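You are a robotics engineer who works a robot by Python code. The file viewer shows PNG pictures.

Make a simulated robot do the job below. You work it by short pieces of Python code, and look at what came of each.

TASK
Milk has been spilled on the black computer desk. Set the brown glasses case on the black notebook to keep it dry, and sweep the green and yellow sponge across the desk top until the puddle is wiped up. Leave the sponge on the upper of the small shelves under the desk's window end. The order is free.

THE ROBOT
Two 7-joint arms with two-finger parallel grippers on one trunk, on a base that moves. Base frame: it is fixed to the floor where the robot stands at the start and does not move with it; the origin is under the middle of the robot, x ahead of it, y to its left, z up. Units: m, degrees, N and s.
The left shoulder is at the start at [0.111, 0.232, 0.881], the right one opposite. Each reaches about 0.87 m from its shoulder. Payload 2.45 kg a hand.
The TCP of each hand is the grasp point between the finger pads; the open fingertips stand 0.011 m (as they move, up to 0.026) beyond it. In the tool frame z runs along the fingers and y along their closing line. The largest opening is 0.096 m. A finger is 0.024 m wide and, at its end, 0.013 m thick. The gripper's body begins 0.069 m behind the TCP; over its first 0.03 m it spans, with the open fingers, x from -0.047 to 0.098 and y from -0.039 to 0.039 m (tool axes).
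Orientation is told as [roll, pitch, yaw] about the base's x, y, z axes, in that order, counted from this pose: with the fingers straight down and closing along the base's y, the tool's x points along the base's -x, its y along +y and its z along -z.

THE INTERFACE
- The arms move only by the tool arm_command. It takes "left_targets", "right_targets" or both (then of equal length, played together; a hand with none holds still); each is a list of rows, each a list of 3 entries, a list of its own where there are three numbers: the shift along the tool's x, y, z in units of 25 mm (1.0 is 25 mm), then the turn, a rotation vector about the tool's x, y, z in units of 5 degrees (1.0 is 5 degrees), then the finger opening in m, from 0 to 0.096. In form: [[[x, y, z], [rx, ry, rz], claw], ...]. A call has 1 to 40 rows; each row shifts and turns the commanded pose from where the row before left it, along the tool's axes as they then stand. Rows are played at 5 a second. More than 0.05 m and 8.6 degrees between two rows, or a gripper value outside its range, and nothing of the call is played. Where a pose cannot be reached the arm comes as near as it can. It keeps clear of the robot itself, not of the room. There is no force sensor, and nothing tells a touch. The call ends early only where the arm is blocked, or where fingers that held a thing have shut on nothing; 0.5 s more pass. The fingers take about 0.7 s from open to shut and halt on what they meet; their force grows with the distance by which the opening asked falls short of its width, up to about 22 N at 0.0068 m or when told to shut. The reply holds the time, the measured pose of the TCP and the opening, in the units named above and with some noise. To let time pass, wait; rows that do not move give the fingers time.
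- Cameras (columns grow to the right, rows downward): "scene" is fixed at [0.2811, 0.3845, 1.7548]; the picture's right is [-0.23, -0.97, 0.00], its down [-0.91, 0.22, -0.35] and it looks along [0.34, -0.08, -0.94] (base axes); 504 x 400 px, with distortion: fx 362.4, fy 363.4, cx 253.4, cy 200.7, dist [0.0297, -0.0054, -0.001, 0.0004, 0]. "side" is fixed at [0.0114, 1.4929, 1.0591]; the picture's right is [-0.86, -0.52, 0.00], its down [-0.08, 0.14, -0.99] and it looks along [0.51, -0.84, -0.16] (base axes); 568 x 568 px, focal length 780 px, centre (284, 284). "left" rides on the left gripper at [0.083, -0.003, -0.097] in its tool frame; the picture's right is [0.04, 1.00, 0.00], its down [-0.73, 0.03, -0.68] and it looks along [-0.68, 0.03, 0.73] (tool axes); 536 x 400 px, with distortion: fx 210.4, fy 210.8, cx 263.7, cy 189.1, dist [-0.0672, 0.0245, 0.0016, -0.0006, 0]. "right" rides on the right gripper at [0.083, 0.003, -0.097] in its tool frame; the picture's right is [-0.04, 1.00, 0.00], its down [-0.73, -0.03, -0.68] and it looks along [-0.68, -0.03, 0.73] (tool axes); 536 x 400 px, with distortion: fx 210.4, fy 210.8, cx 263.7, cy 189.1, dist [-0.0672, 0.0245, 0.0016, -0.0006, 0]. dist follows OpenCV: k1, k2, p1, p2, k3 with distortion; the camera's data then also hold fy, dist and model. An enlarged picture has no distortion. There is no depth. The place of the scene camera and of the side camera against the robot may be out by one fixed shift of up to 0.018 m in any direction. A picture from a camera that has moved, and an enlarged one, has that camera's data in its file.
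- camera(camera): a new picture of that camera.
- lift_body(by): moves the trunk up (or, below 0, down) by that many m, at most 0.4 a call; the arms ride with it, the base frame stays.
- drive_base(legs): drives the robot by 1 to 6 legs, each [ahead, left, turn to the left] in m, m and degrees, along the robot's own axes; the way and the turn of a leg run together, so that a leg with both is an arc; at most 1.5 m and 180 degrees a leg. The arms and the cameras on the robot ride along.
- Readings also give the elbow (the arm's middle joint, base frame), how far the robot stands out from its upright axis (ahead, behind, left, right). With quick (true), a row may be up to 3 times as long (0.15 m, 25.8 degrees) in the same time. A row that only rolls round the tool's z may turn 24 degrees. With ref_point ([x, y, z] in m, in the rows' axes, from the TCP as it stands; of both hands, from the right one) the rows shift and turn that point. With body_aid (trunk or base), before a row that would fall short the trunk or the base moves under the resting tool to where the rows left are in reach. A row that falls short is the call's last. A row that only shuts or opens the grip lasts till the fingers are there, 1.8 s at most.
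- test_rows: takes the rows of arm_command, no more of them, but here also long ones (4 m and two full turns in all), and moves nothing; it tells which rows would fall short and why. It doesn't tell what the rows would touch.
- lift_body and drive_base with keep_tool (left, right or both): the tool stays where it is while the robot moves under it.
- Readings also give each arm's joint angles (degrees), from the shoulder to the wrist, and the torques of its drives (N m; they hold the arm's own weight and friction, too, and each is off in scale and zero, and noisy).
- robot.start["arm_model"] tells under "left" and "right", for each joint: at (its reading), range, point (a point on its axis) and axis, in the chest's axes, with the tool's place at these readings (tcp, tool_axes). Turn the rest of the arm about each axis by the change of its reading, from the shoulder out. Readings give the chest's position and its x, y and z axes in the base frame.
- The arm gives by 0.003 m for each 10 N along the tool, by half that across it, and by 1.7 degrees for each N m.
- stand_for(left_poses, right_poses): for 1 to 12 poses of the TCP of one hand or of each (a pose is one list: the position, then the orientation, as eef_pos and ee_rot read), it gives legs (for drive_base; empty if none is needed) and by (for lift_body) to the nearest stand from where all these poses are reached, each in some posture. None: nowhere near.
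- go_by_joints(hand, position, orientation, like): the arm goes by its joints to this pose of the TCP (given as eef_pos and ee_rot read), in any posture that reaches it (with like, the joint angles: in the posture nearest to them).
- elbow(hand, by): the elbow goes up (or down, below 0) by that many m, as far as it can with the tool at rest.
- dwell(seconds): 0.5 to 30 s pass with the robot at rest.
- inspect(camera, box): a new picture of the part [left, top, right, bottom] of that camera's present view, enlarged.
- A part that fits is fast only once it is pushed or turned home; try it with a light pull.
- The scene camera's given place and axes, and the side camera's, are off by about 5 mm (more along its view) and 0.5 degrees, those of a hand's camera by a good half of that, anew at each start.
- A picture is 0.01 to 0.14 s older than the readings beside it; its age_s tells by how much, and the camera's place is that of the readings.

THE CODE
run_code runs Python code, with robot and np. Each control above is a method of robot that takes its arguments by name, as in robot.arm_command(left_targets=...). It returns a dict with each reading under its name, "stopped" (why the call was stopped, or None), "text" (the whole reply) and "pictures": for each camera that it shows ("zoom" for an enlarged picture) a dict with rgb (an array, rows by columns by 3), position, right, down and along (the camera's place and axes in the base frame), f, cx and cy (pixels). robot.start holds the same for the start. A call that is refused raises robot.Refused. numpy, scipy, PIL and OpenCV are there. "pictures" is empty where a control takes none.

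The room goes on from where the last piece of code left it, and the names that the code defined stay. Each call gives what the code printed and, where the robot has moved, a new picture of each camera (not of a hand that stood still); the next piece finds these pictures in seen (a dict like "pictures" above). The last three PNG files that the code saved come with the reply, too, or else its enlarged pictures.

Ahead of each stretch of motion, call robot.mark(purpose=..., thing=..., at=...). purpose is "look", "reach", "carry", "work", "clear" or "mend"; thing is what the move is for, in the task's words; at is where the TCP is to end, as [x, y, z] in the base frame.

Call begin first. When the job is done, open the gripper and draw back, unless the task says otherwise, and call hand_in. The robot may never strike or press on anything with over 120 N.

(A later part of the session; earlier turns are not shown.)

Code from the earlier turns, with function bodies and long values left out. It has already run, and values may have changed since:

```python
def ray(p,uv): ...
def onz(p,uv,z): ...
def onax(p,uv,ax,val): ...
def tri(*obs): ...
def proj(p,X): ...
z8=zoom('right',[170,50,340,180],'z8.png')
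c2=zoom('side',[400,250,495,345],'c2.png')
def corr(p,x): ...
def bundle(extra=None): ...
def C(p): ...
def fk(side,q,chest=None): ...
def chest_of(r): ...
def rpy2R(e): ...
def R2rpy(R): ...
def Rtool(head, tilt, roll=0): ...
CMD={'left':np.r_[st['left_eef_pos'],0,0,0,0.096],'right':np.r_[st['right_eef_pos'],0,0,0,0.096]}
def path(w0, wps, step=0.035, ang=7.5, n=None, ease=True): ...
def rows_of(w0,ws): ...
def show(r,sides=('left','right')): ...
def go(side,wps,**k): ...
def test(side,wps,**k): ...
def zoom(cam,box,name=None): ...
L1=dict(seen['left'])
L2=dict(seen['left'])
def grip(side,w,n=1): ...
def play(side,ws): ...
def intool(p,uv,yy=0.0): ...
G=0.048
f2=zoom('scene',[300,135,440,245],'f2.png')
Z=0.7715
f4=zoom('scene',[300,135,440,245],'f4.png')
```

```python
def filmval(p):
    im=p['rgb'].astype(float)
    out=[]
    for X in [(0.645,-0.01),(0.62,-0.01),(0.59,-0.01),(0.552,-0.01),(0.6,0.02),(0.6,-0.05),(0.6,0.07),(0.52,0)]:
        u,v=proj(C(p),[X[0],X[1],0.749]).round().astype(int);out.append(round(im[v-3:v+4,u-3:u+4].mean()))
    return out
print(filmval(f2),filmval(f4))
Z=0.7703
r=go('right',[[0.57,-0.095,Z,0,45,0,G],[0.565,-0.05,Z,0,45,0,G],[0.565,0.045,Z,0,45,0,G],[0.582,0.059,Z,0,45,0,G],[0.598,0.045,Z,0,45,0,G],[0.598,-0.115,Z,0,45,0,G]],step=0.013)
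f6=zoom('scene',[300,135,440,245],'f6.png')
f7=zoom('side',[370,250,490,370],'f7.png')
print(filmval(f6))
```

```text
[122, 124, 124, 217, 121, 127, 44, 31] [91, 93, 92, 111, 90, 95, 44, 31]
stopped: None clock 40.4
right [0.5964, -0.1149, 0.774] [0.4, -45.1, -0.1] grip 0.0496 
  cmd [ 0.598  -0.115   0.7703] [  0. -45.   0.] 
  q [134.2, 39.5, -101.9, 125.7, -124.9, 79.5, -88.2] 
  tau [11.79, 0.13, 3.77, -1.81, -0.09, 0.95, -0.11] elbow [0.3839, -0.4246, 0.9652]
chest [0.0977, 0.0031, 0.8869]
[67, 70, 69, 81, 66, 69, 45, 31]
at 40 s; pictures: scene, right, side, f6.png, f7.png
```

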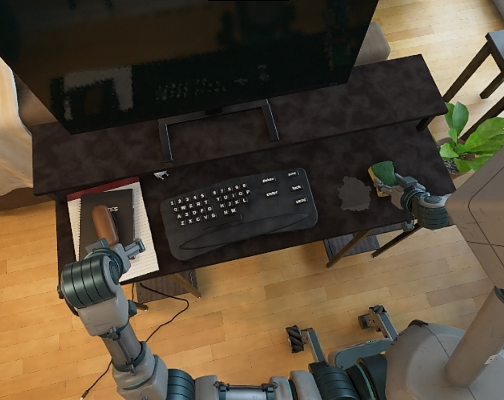

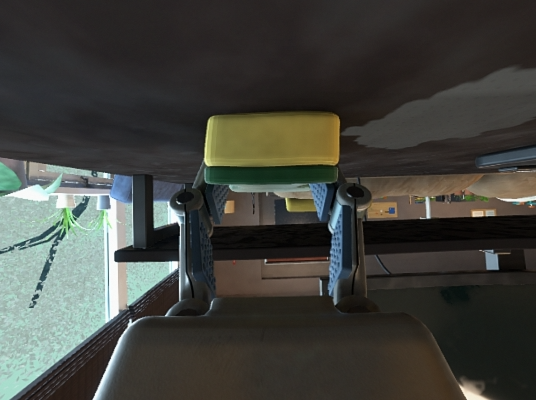

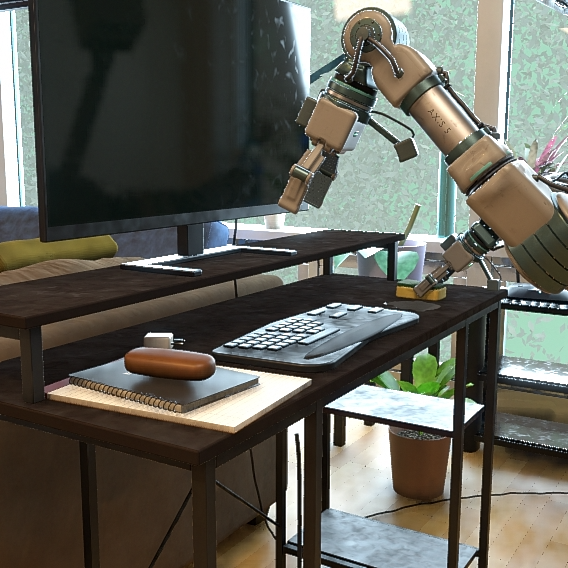

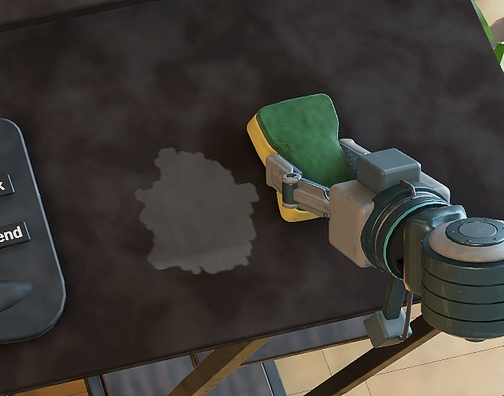

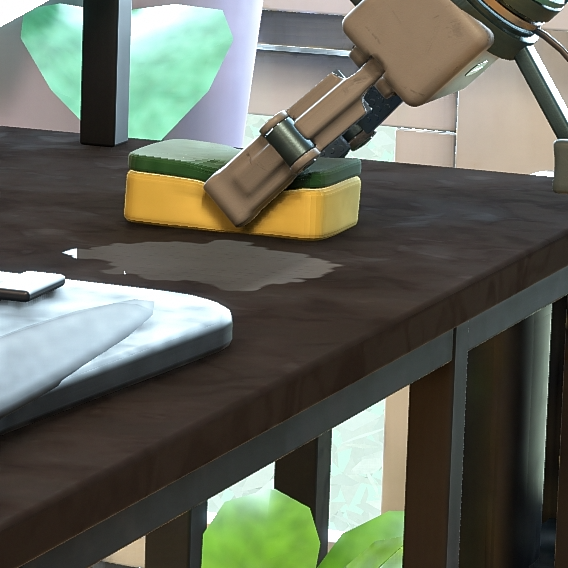

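```python
print('bench seat',tri((C(L1),(115,152)),(C(L2),(108,160))),tri((C(L1),(62,88)),(C(L2),(48,98))))
print('legs inner', onax(C(z8),(418,305),0,0.50),onax(C(z8),(453,303),0,0.497),onax(C(z8),(108,315),0,0.52),onax(C(z8),(62,318),0,0.497))
print('leg side view',onax(C(c2),(395,460),0,0.497),onax(C(c2),(412,460),0,0.497),onax(C(c2),(336,500),1,-0.055))
for d in (0.16,0.19):
    test('right',[[0.575,-0.15,0.82,0,45,0,G],[0.385+d,-0.17,0.78,0,45,0,G],[0.385+d,-0.172,0.66,0,45,0,G],[0.43+d,-0.172,0.53,0,45,0,G],[0.57+d,-0.172,0.51,0,45,0,G],[0.57+d,-0.172,0.495,0,45,0,G]])
print(r['stands out'])
```

```text
bench seat (array([-0.1062, -0.933 ,  0.4354]), [0.0133, 0.0133]) (array([-0.0278, -0.5058,  0.4341]), [0.0138, 0.0138])
legs inner [ 0.5    -0.0665  0.7015] [ 0.497  -0.0448  0.7053] [ 0.52   -0.2847  0.6688] [ 0.497  -0.301   0.7066]
leg side view [ 0.497  -0.0605  0.7058] [ 0.497  -0.0796  0.7021] [ 0.5156 -0.055   0.6904]
18 every row is in reach
17 every row is in reach
[0.623, 0.275, 0.68, 0.494]
at 40 s; pictures: scene, side
```

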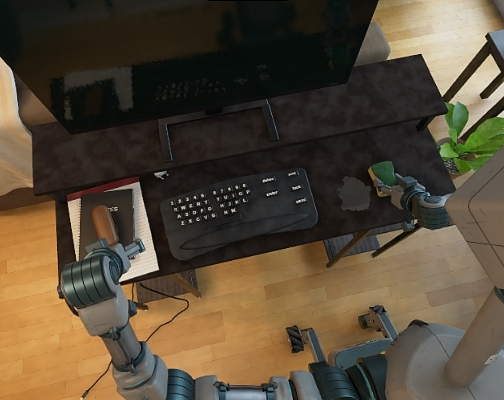

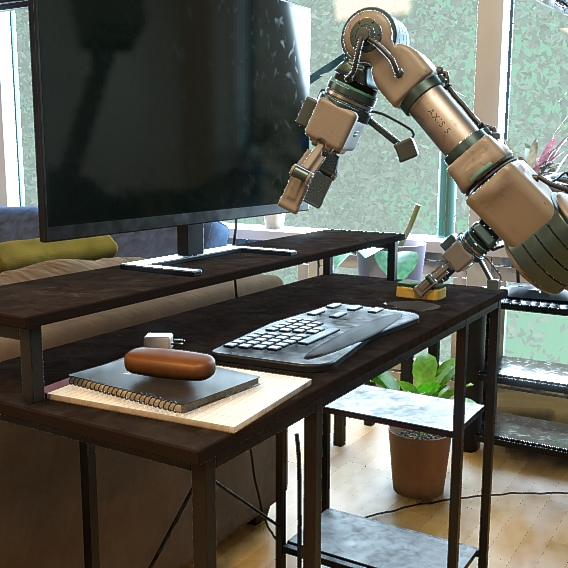

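```python
robot.mark(purpose="carry",thing="green and yellow sponge",at=[0.57,-0.172,0.50])
r=go('right',[[0.592,-0.125,0.795,0,45,0,G],[0.575,-0.155,0.812,0,45,0,G]],step=0.025)
r=robot.dwell(seconds=8)
f8=zoom('scene',[300,135,440,245],'f8.png')
f9=zoom('side',[370,250,490,370],'f9.png')
print(r['clock'],filmval(f8))
```

```text
stopped: None clock 41.8
right [0.5727, -0.1564, 0.8143] [0.1, -45.0, 0.0] grip 0.0489 
  cmd [ 0.575 -0.155  0.812] [  0. -45.   0.] 
  q [139.0, 47.8, -98.7, 130.9, -118.4, 81.3, -93.4] 
  tau [12.6, -3.57, 6.0, -2.55, -1.24, 0.16, -0.03] elbow [0.3482, -0.4669, 0.9706]
chest [0.0978, -0.0003, 0.8869]
49.8 [46, 51, 53, 56, 51, 52, 50, 36]
at 50 s; pictures: scene, right, side, f8.png, f9.png
```

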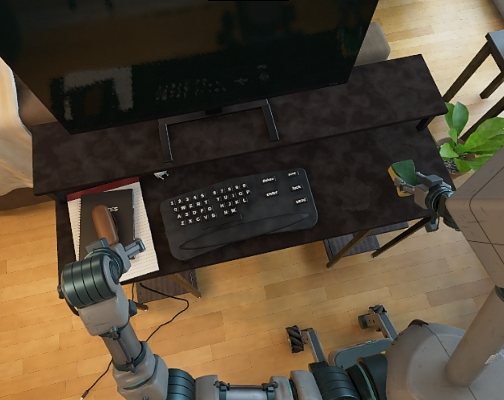

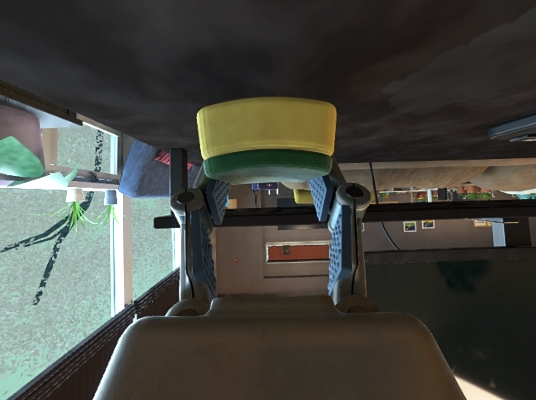

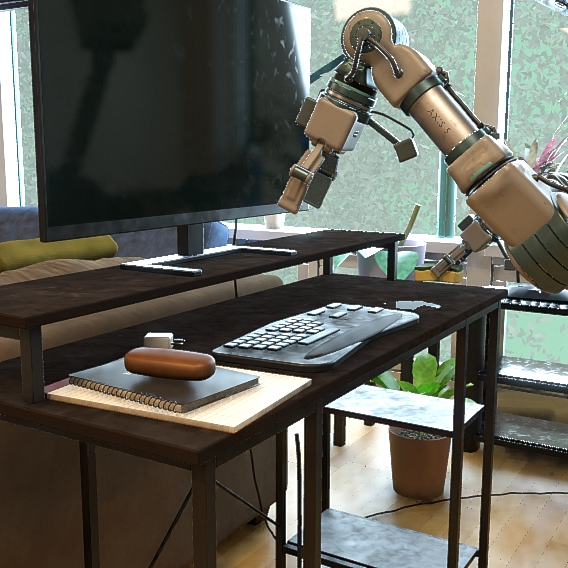

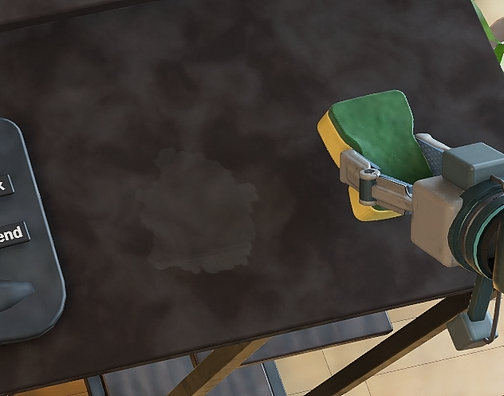

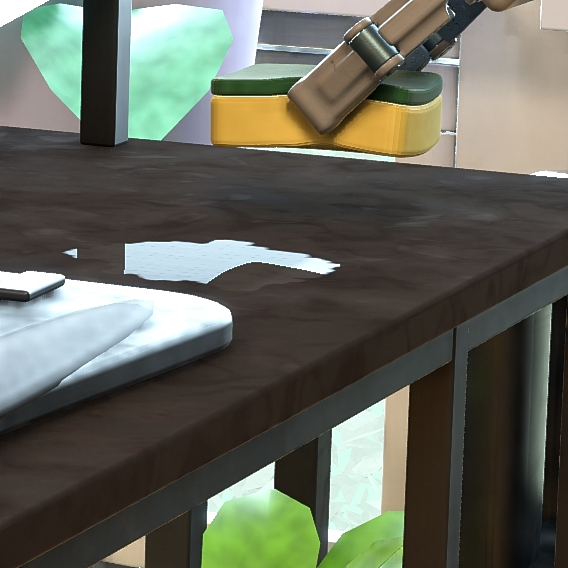

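```python
before=r
r=robot.drive_base(legs=[[-0.18,0,0]])
print(r['text'])
print(before['robot x, y, heading'],before['right_eef_pos'],before['right_ee_rot'])
h1=zoom('scene',[300,135,440,245],'h1.png');print(filmval(h1))
```

```text
clock: 51.9
left_eef_pos: [0.3108, 0.6188, 1.0011]
left_ee_rot: [-0.1, -25.0, 12.3]
left_grip_width: 0.088
left_joint angles: [157.0, 75.6, -82.4, 74.0, 81.9, -112.7, 7.0]
left_joint torques: [8.22, -13.04, 5.99, 0.12, -0.17, 0.27, 0.01]
left_elbow: [0.0055, 0.5591, 0.9587]
right_eef_pos: [0.3867, -0.1541, 0.8134]
right_ee_rot: [0.0, -44.9, 0.1]
right_grip_width: 0.0489
right_joint angles: [138.9, 47.6, -98.7, 130.8, -118.4, 81.3, -93.4]
right_joint torques: [12.69, -3.13, 6.26, -2.16, -1.3, 0.12, -0.01]
right_elbow: [0.1562, -0.4669, 0.9748]
trunk travel left (down, up): [-0.056, 0.51]
robot x, y, heading: [-0.1896, 0.0014, 0.4]
stands out: [0.6, 0.287, 0.68, 0.532]
chest position: [-0.0903, 0.0015, 0.8886]
chest axes: [[0.8941, 0.0003, -0.4478], [-0.0013, 1.0, -0.0019], [0.4478, 0.0023, 0.8941]]
[0.0009, 0.0018, 0.1] [0.5729, -0.1563, 0.8141] [0.0, -44.9, 0.0]
[45, 54, 59, 60, 52, 63, 53, 42]
at 52 s; pictures: scene, right, left, side, h1.png
```

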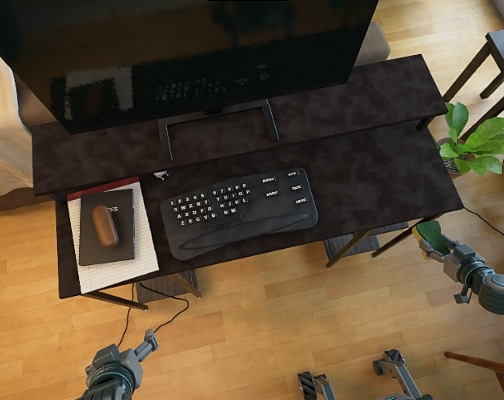

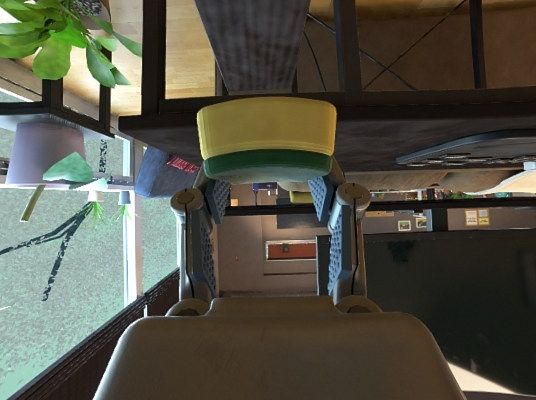

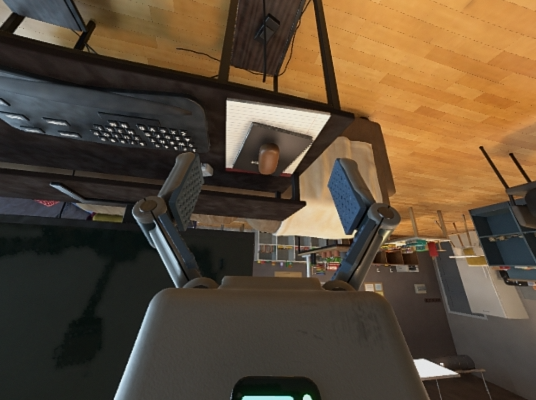

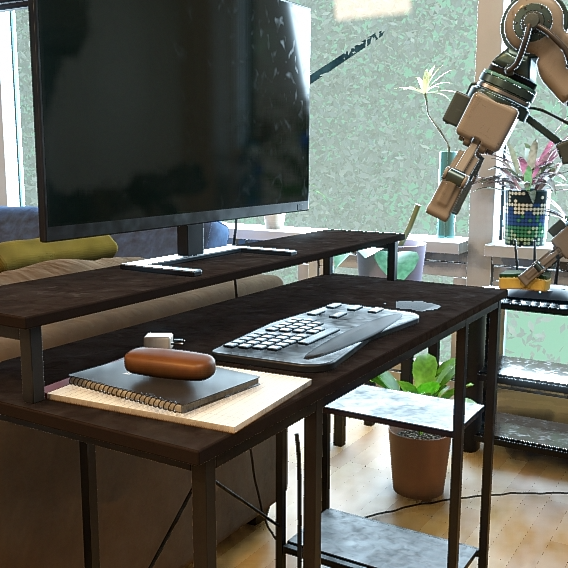

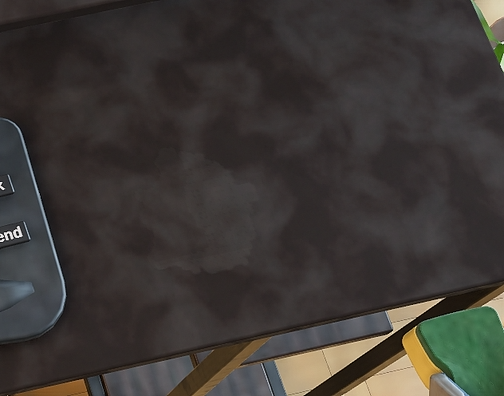

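```python
CMD['right']=np.array([0.3877,-0.154,0.8115,0.1,45,0,G])
wps=[[0.387,-0.168,0.68,0,45,0,G],[0.40,-0.172,0.58,0,45,0,G],[0.44,-0.172,0.532,0,45,0,G]]
t=test('right',wps+[[0.575,-0.172,0.515,0,45,0,G],[0.577,-0.172,0.497,0,45,0,G]])
if 'every row is in reach' in t['text']:
    r=go('right',wps,step=0.03)
    h2=zoom('side',[380,290,568,478],'h2.png')
```

```text
15 every row is in reach
stopped: None clock 54.8
right [0.437, -0.1726, 0.5328] [0.0, -44.9, 0.1] grip 0.0489 
  cmd [ 0.44  -0.172  0.532] [  0. -45.   0.] 
  q [107.7, 42.0, -115.1, 112.5, -160.0, 63.0, -80.0] 
  tau [13.94, 0.07, 6.25, 1.81, -1.21, 0.38, 0.03] elbow [0.1905, -0.4414, 0.8293]
chest [-0.0902, 0.0015, 0.8886]
at 55 s; pictures: scene, right, side, h2.png
```

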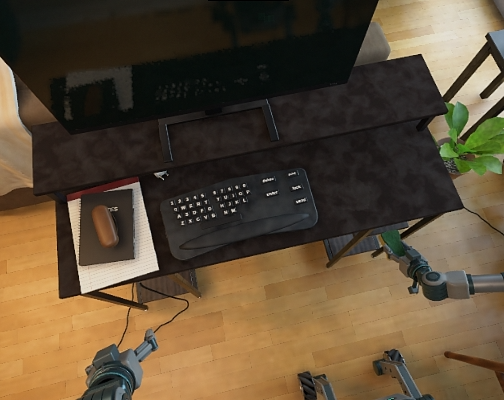

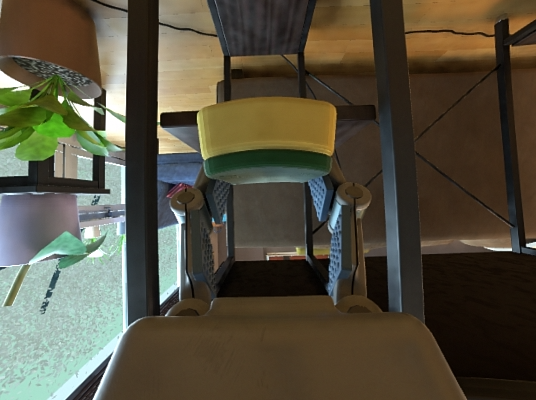

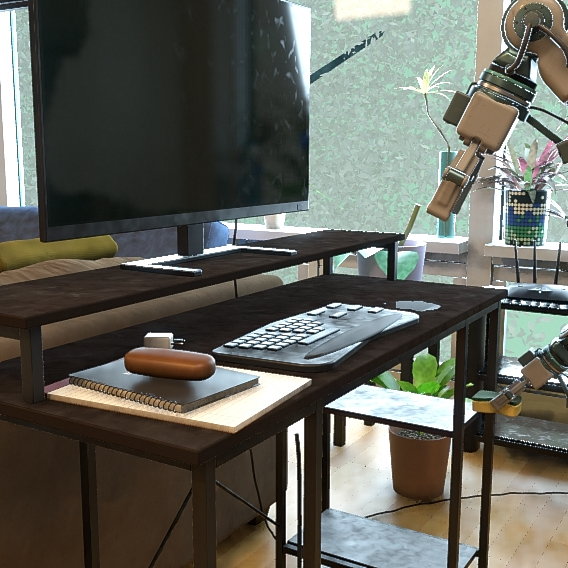

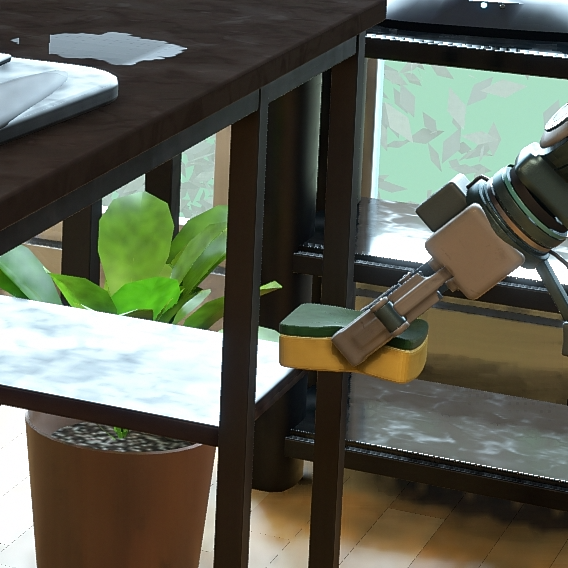

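```python
R3=dict(seen['right']);R3['cam']='right'
s1=onax(C(R3),(160,126),0,0.515);s2=onax(C(R3),(376,118),0,0.516);print(s1,s2)
zs=(s1[2]+s2[2])/2
wps=[[0.53,-0.172,zs+0.046,0,45,0,G],[0.568,-0.172,zs+0.039,0,45,0,G],[0.573,-0.172,zs+0.026,0,45,0,G]]
t=test('right',wps,step=0.022)
if 'every row is in reach' in t['text'] and abs(zs-0.4735)<0.007:
    r=go('right',wps,step=0.022)
    h3=zoom('side',[370,290,540,460],'h3.png')
```

```text
[ 0.515  -0.2789  0.4696] [ 0.516 -0.065  0.47 ]
9 every row is in reach
stopped: None clock 57.1
right [0.5705, -0.1712, 0.4998] [0.1, -45.2, 0.1] grip 0.0495 
  cmd [ 0.573  -0.172   0.4958] [  0. -45.   0.] 
  q [105.4, 28.4, -114.0, 77.6, -149.3, 42.9, -90.9] 
  tau [14.71, -0.32, 4.44, -1.07, -0.31, -0.01, 0.01] elbow [0.2272, -0.3726, 0.8121]
chest [-0.0913, 0.0018, 0.8885]
at 57 s; pictures: scene, right, side, h3.png
```

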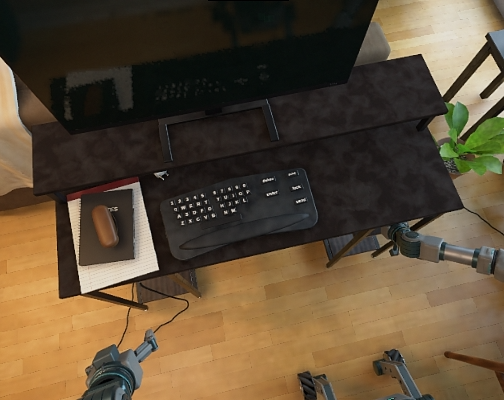

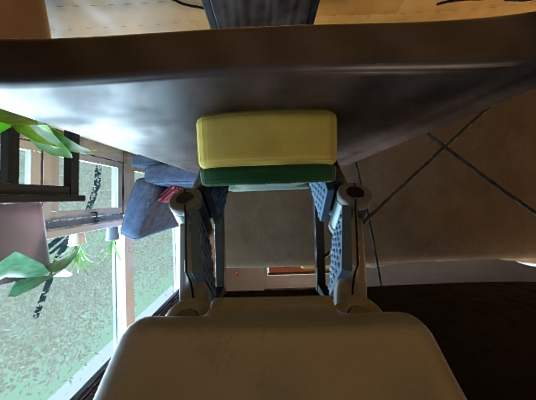

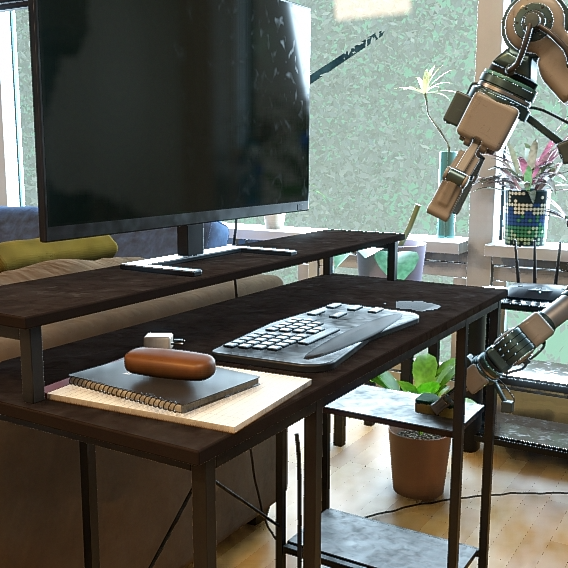

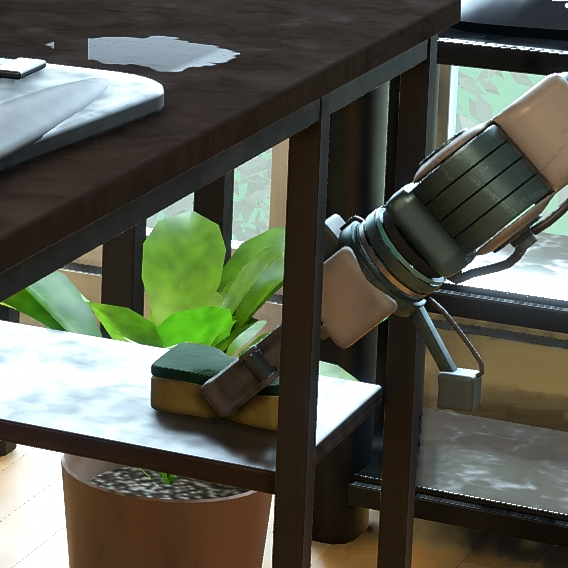

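```python
def sheen(p):
    im=p['rgb'].astype(float);o=[]
    for X in [(0.6,-0.03),(0.57,-0.04),(0.55,-0.13)]:
        u,v=proj(C(p),[X[0],X[1],0.749]).round().astype(int);o.append(round(im[v-2:v+3,u-3:u+4].mean()))
    return o
print(sheen(f9),sheen(h2),sheen(h3))
r=robot.dwell(seconds=10)
h4=zoom('side',[370,250,490,370],'h4.png');print(r['clock'],sheen(h4))
h5=zoom('scene',[300,135,440,245],'h5.png')
```

```text
[225, 224, 51] [159, 160, 48] [166, 167, 50]
67.1 [74, 69, 63]
at 67 s; pictures: scene, side, h4.png, h5.png
```

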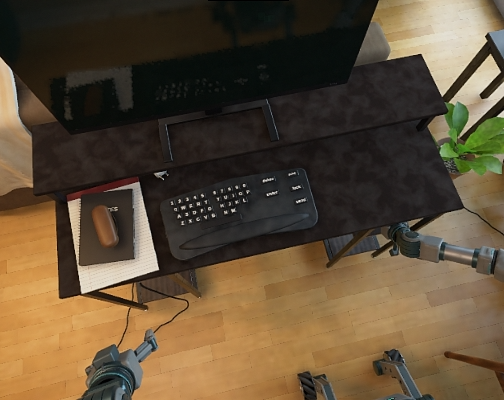

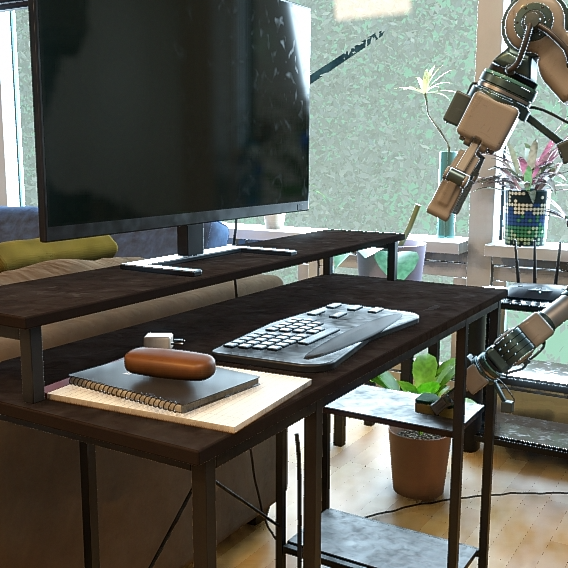

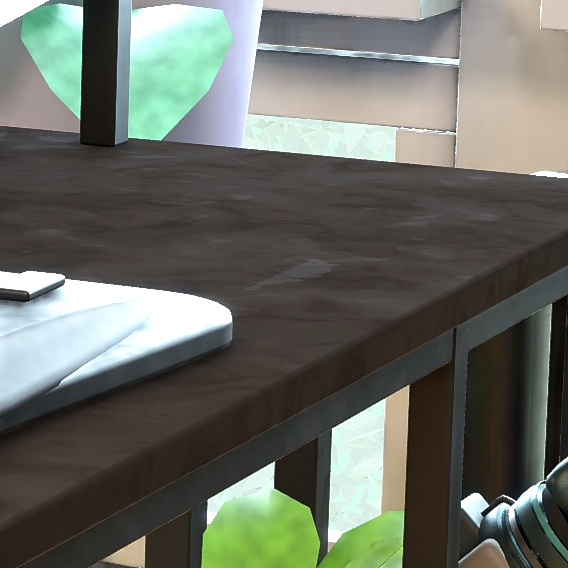

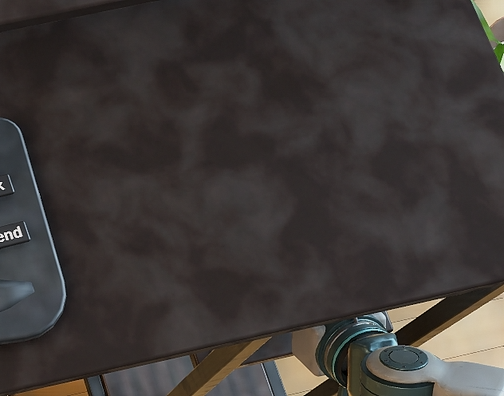

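```python
robot.mark(purpose="clear",thing="green and yellow sponge",at=[0.40,-0.172,0.58])
w=CMD['right'].copy();w[6]=0.088;w[2]+=0.002
ws=np.vstack([w,w,path(w,[[0.52,-0.172,0.53,0,45,0,0.088],[0.40,-0.172,0.58,0,45,0,0.088]],step=0.028)])
r=play('right',ws)
k1=zoom('side',[310,270,510,470],'k1.png')
k2=zoom('scene',[40,150,340,310],'k2.png')
```

```text
stopped: None clock 69.8
right [0.397, -0.173, 0.582] [0.0, -45.0, 0.1] grip 0.0875 
  cmd [ 0.4   -0.172  0.58 ] [  0. -45.   0.] 
  q [112.3, 46.3, -114.4, 124.7, -157.0, 70.5, -80.1] 
  tau [12.9, -0.41, 5.83, 1.41, -1.07, 0.25, -0.05] elbow [0.1746, -0.46, 0.8528]
chest [-0.0902, 0.0022, 0.8871]
at 70 s; pictures: scene, right, side, k1.png, k2.png
```

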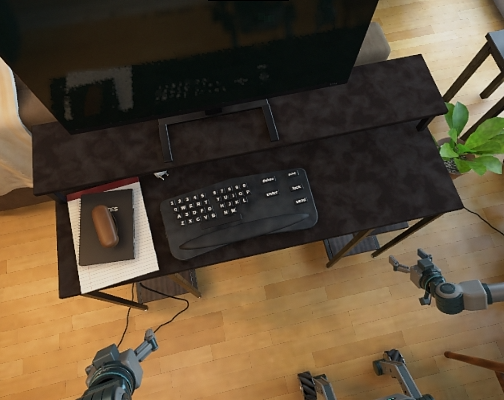

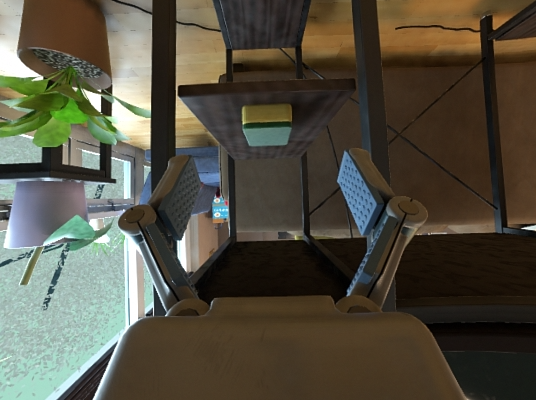

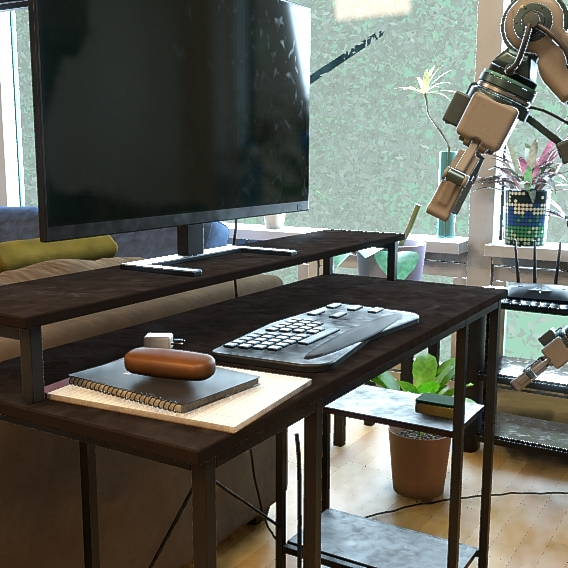

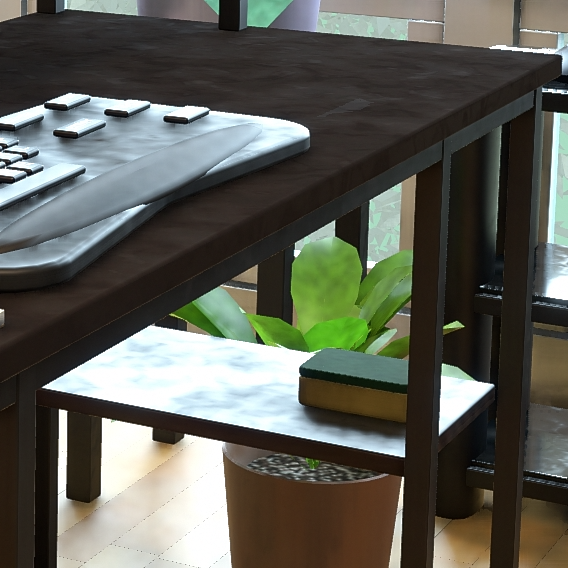

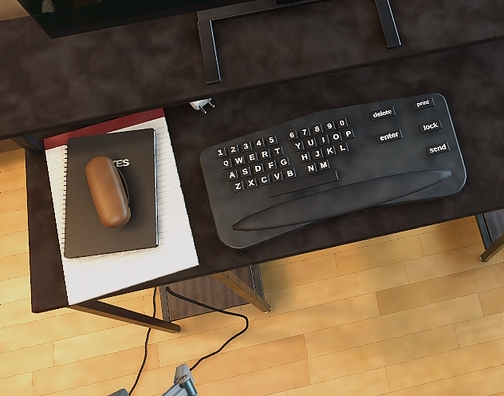

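Request:
hand_in()

```text
Handed in.
```

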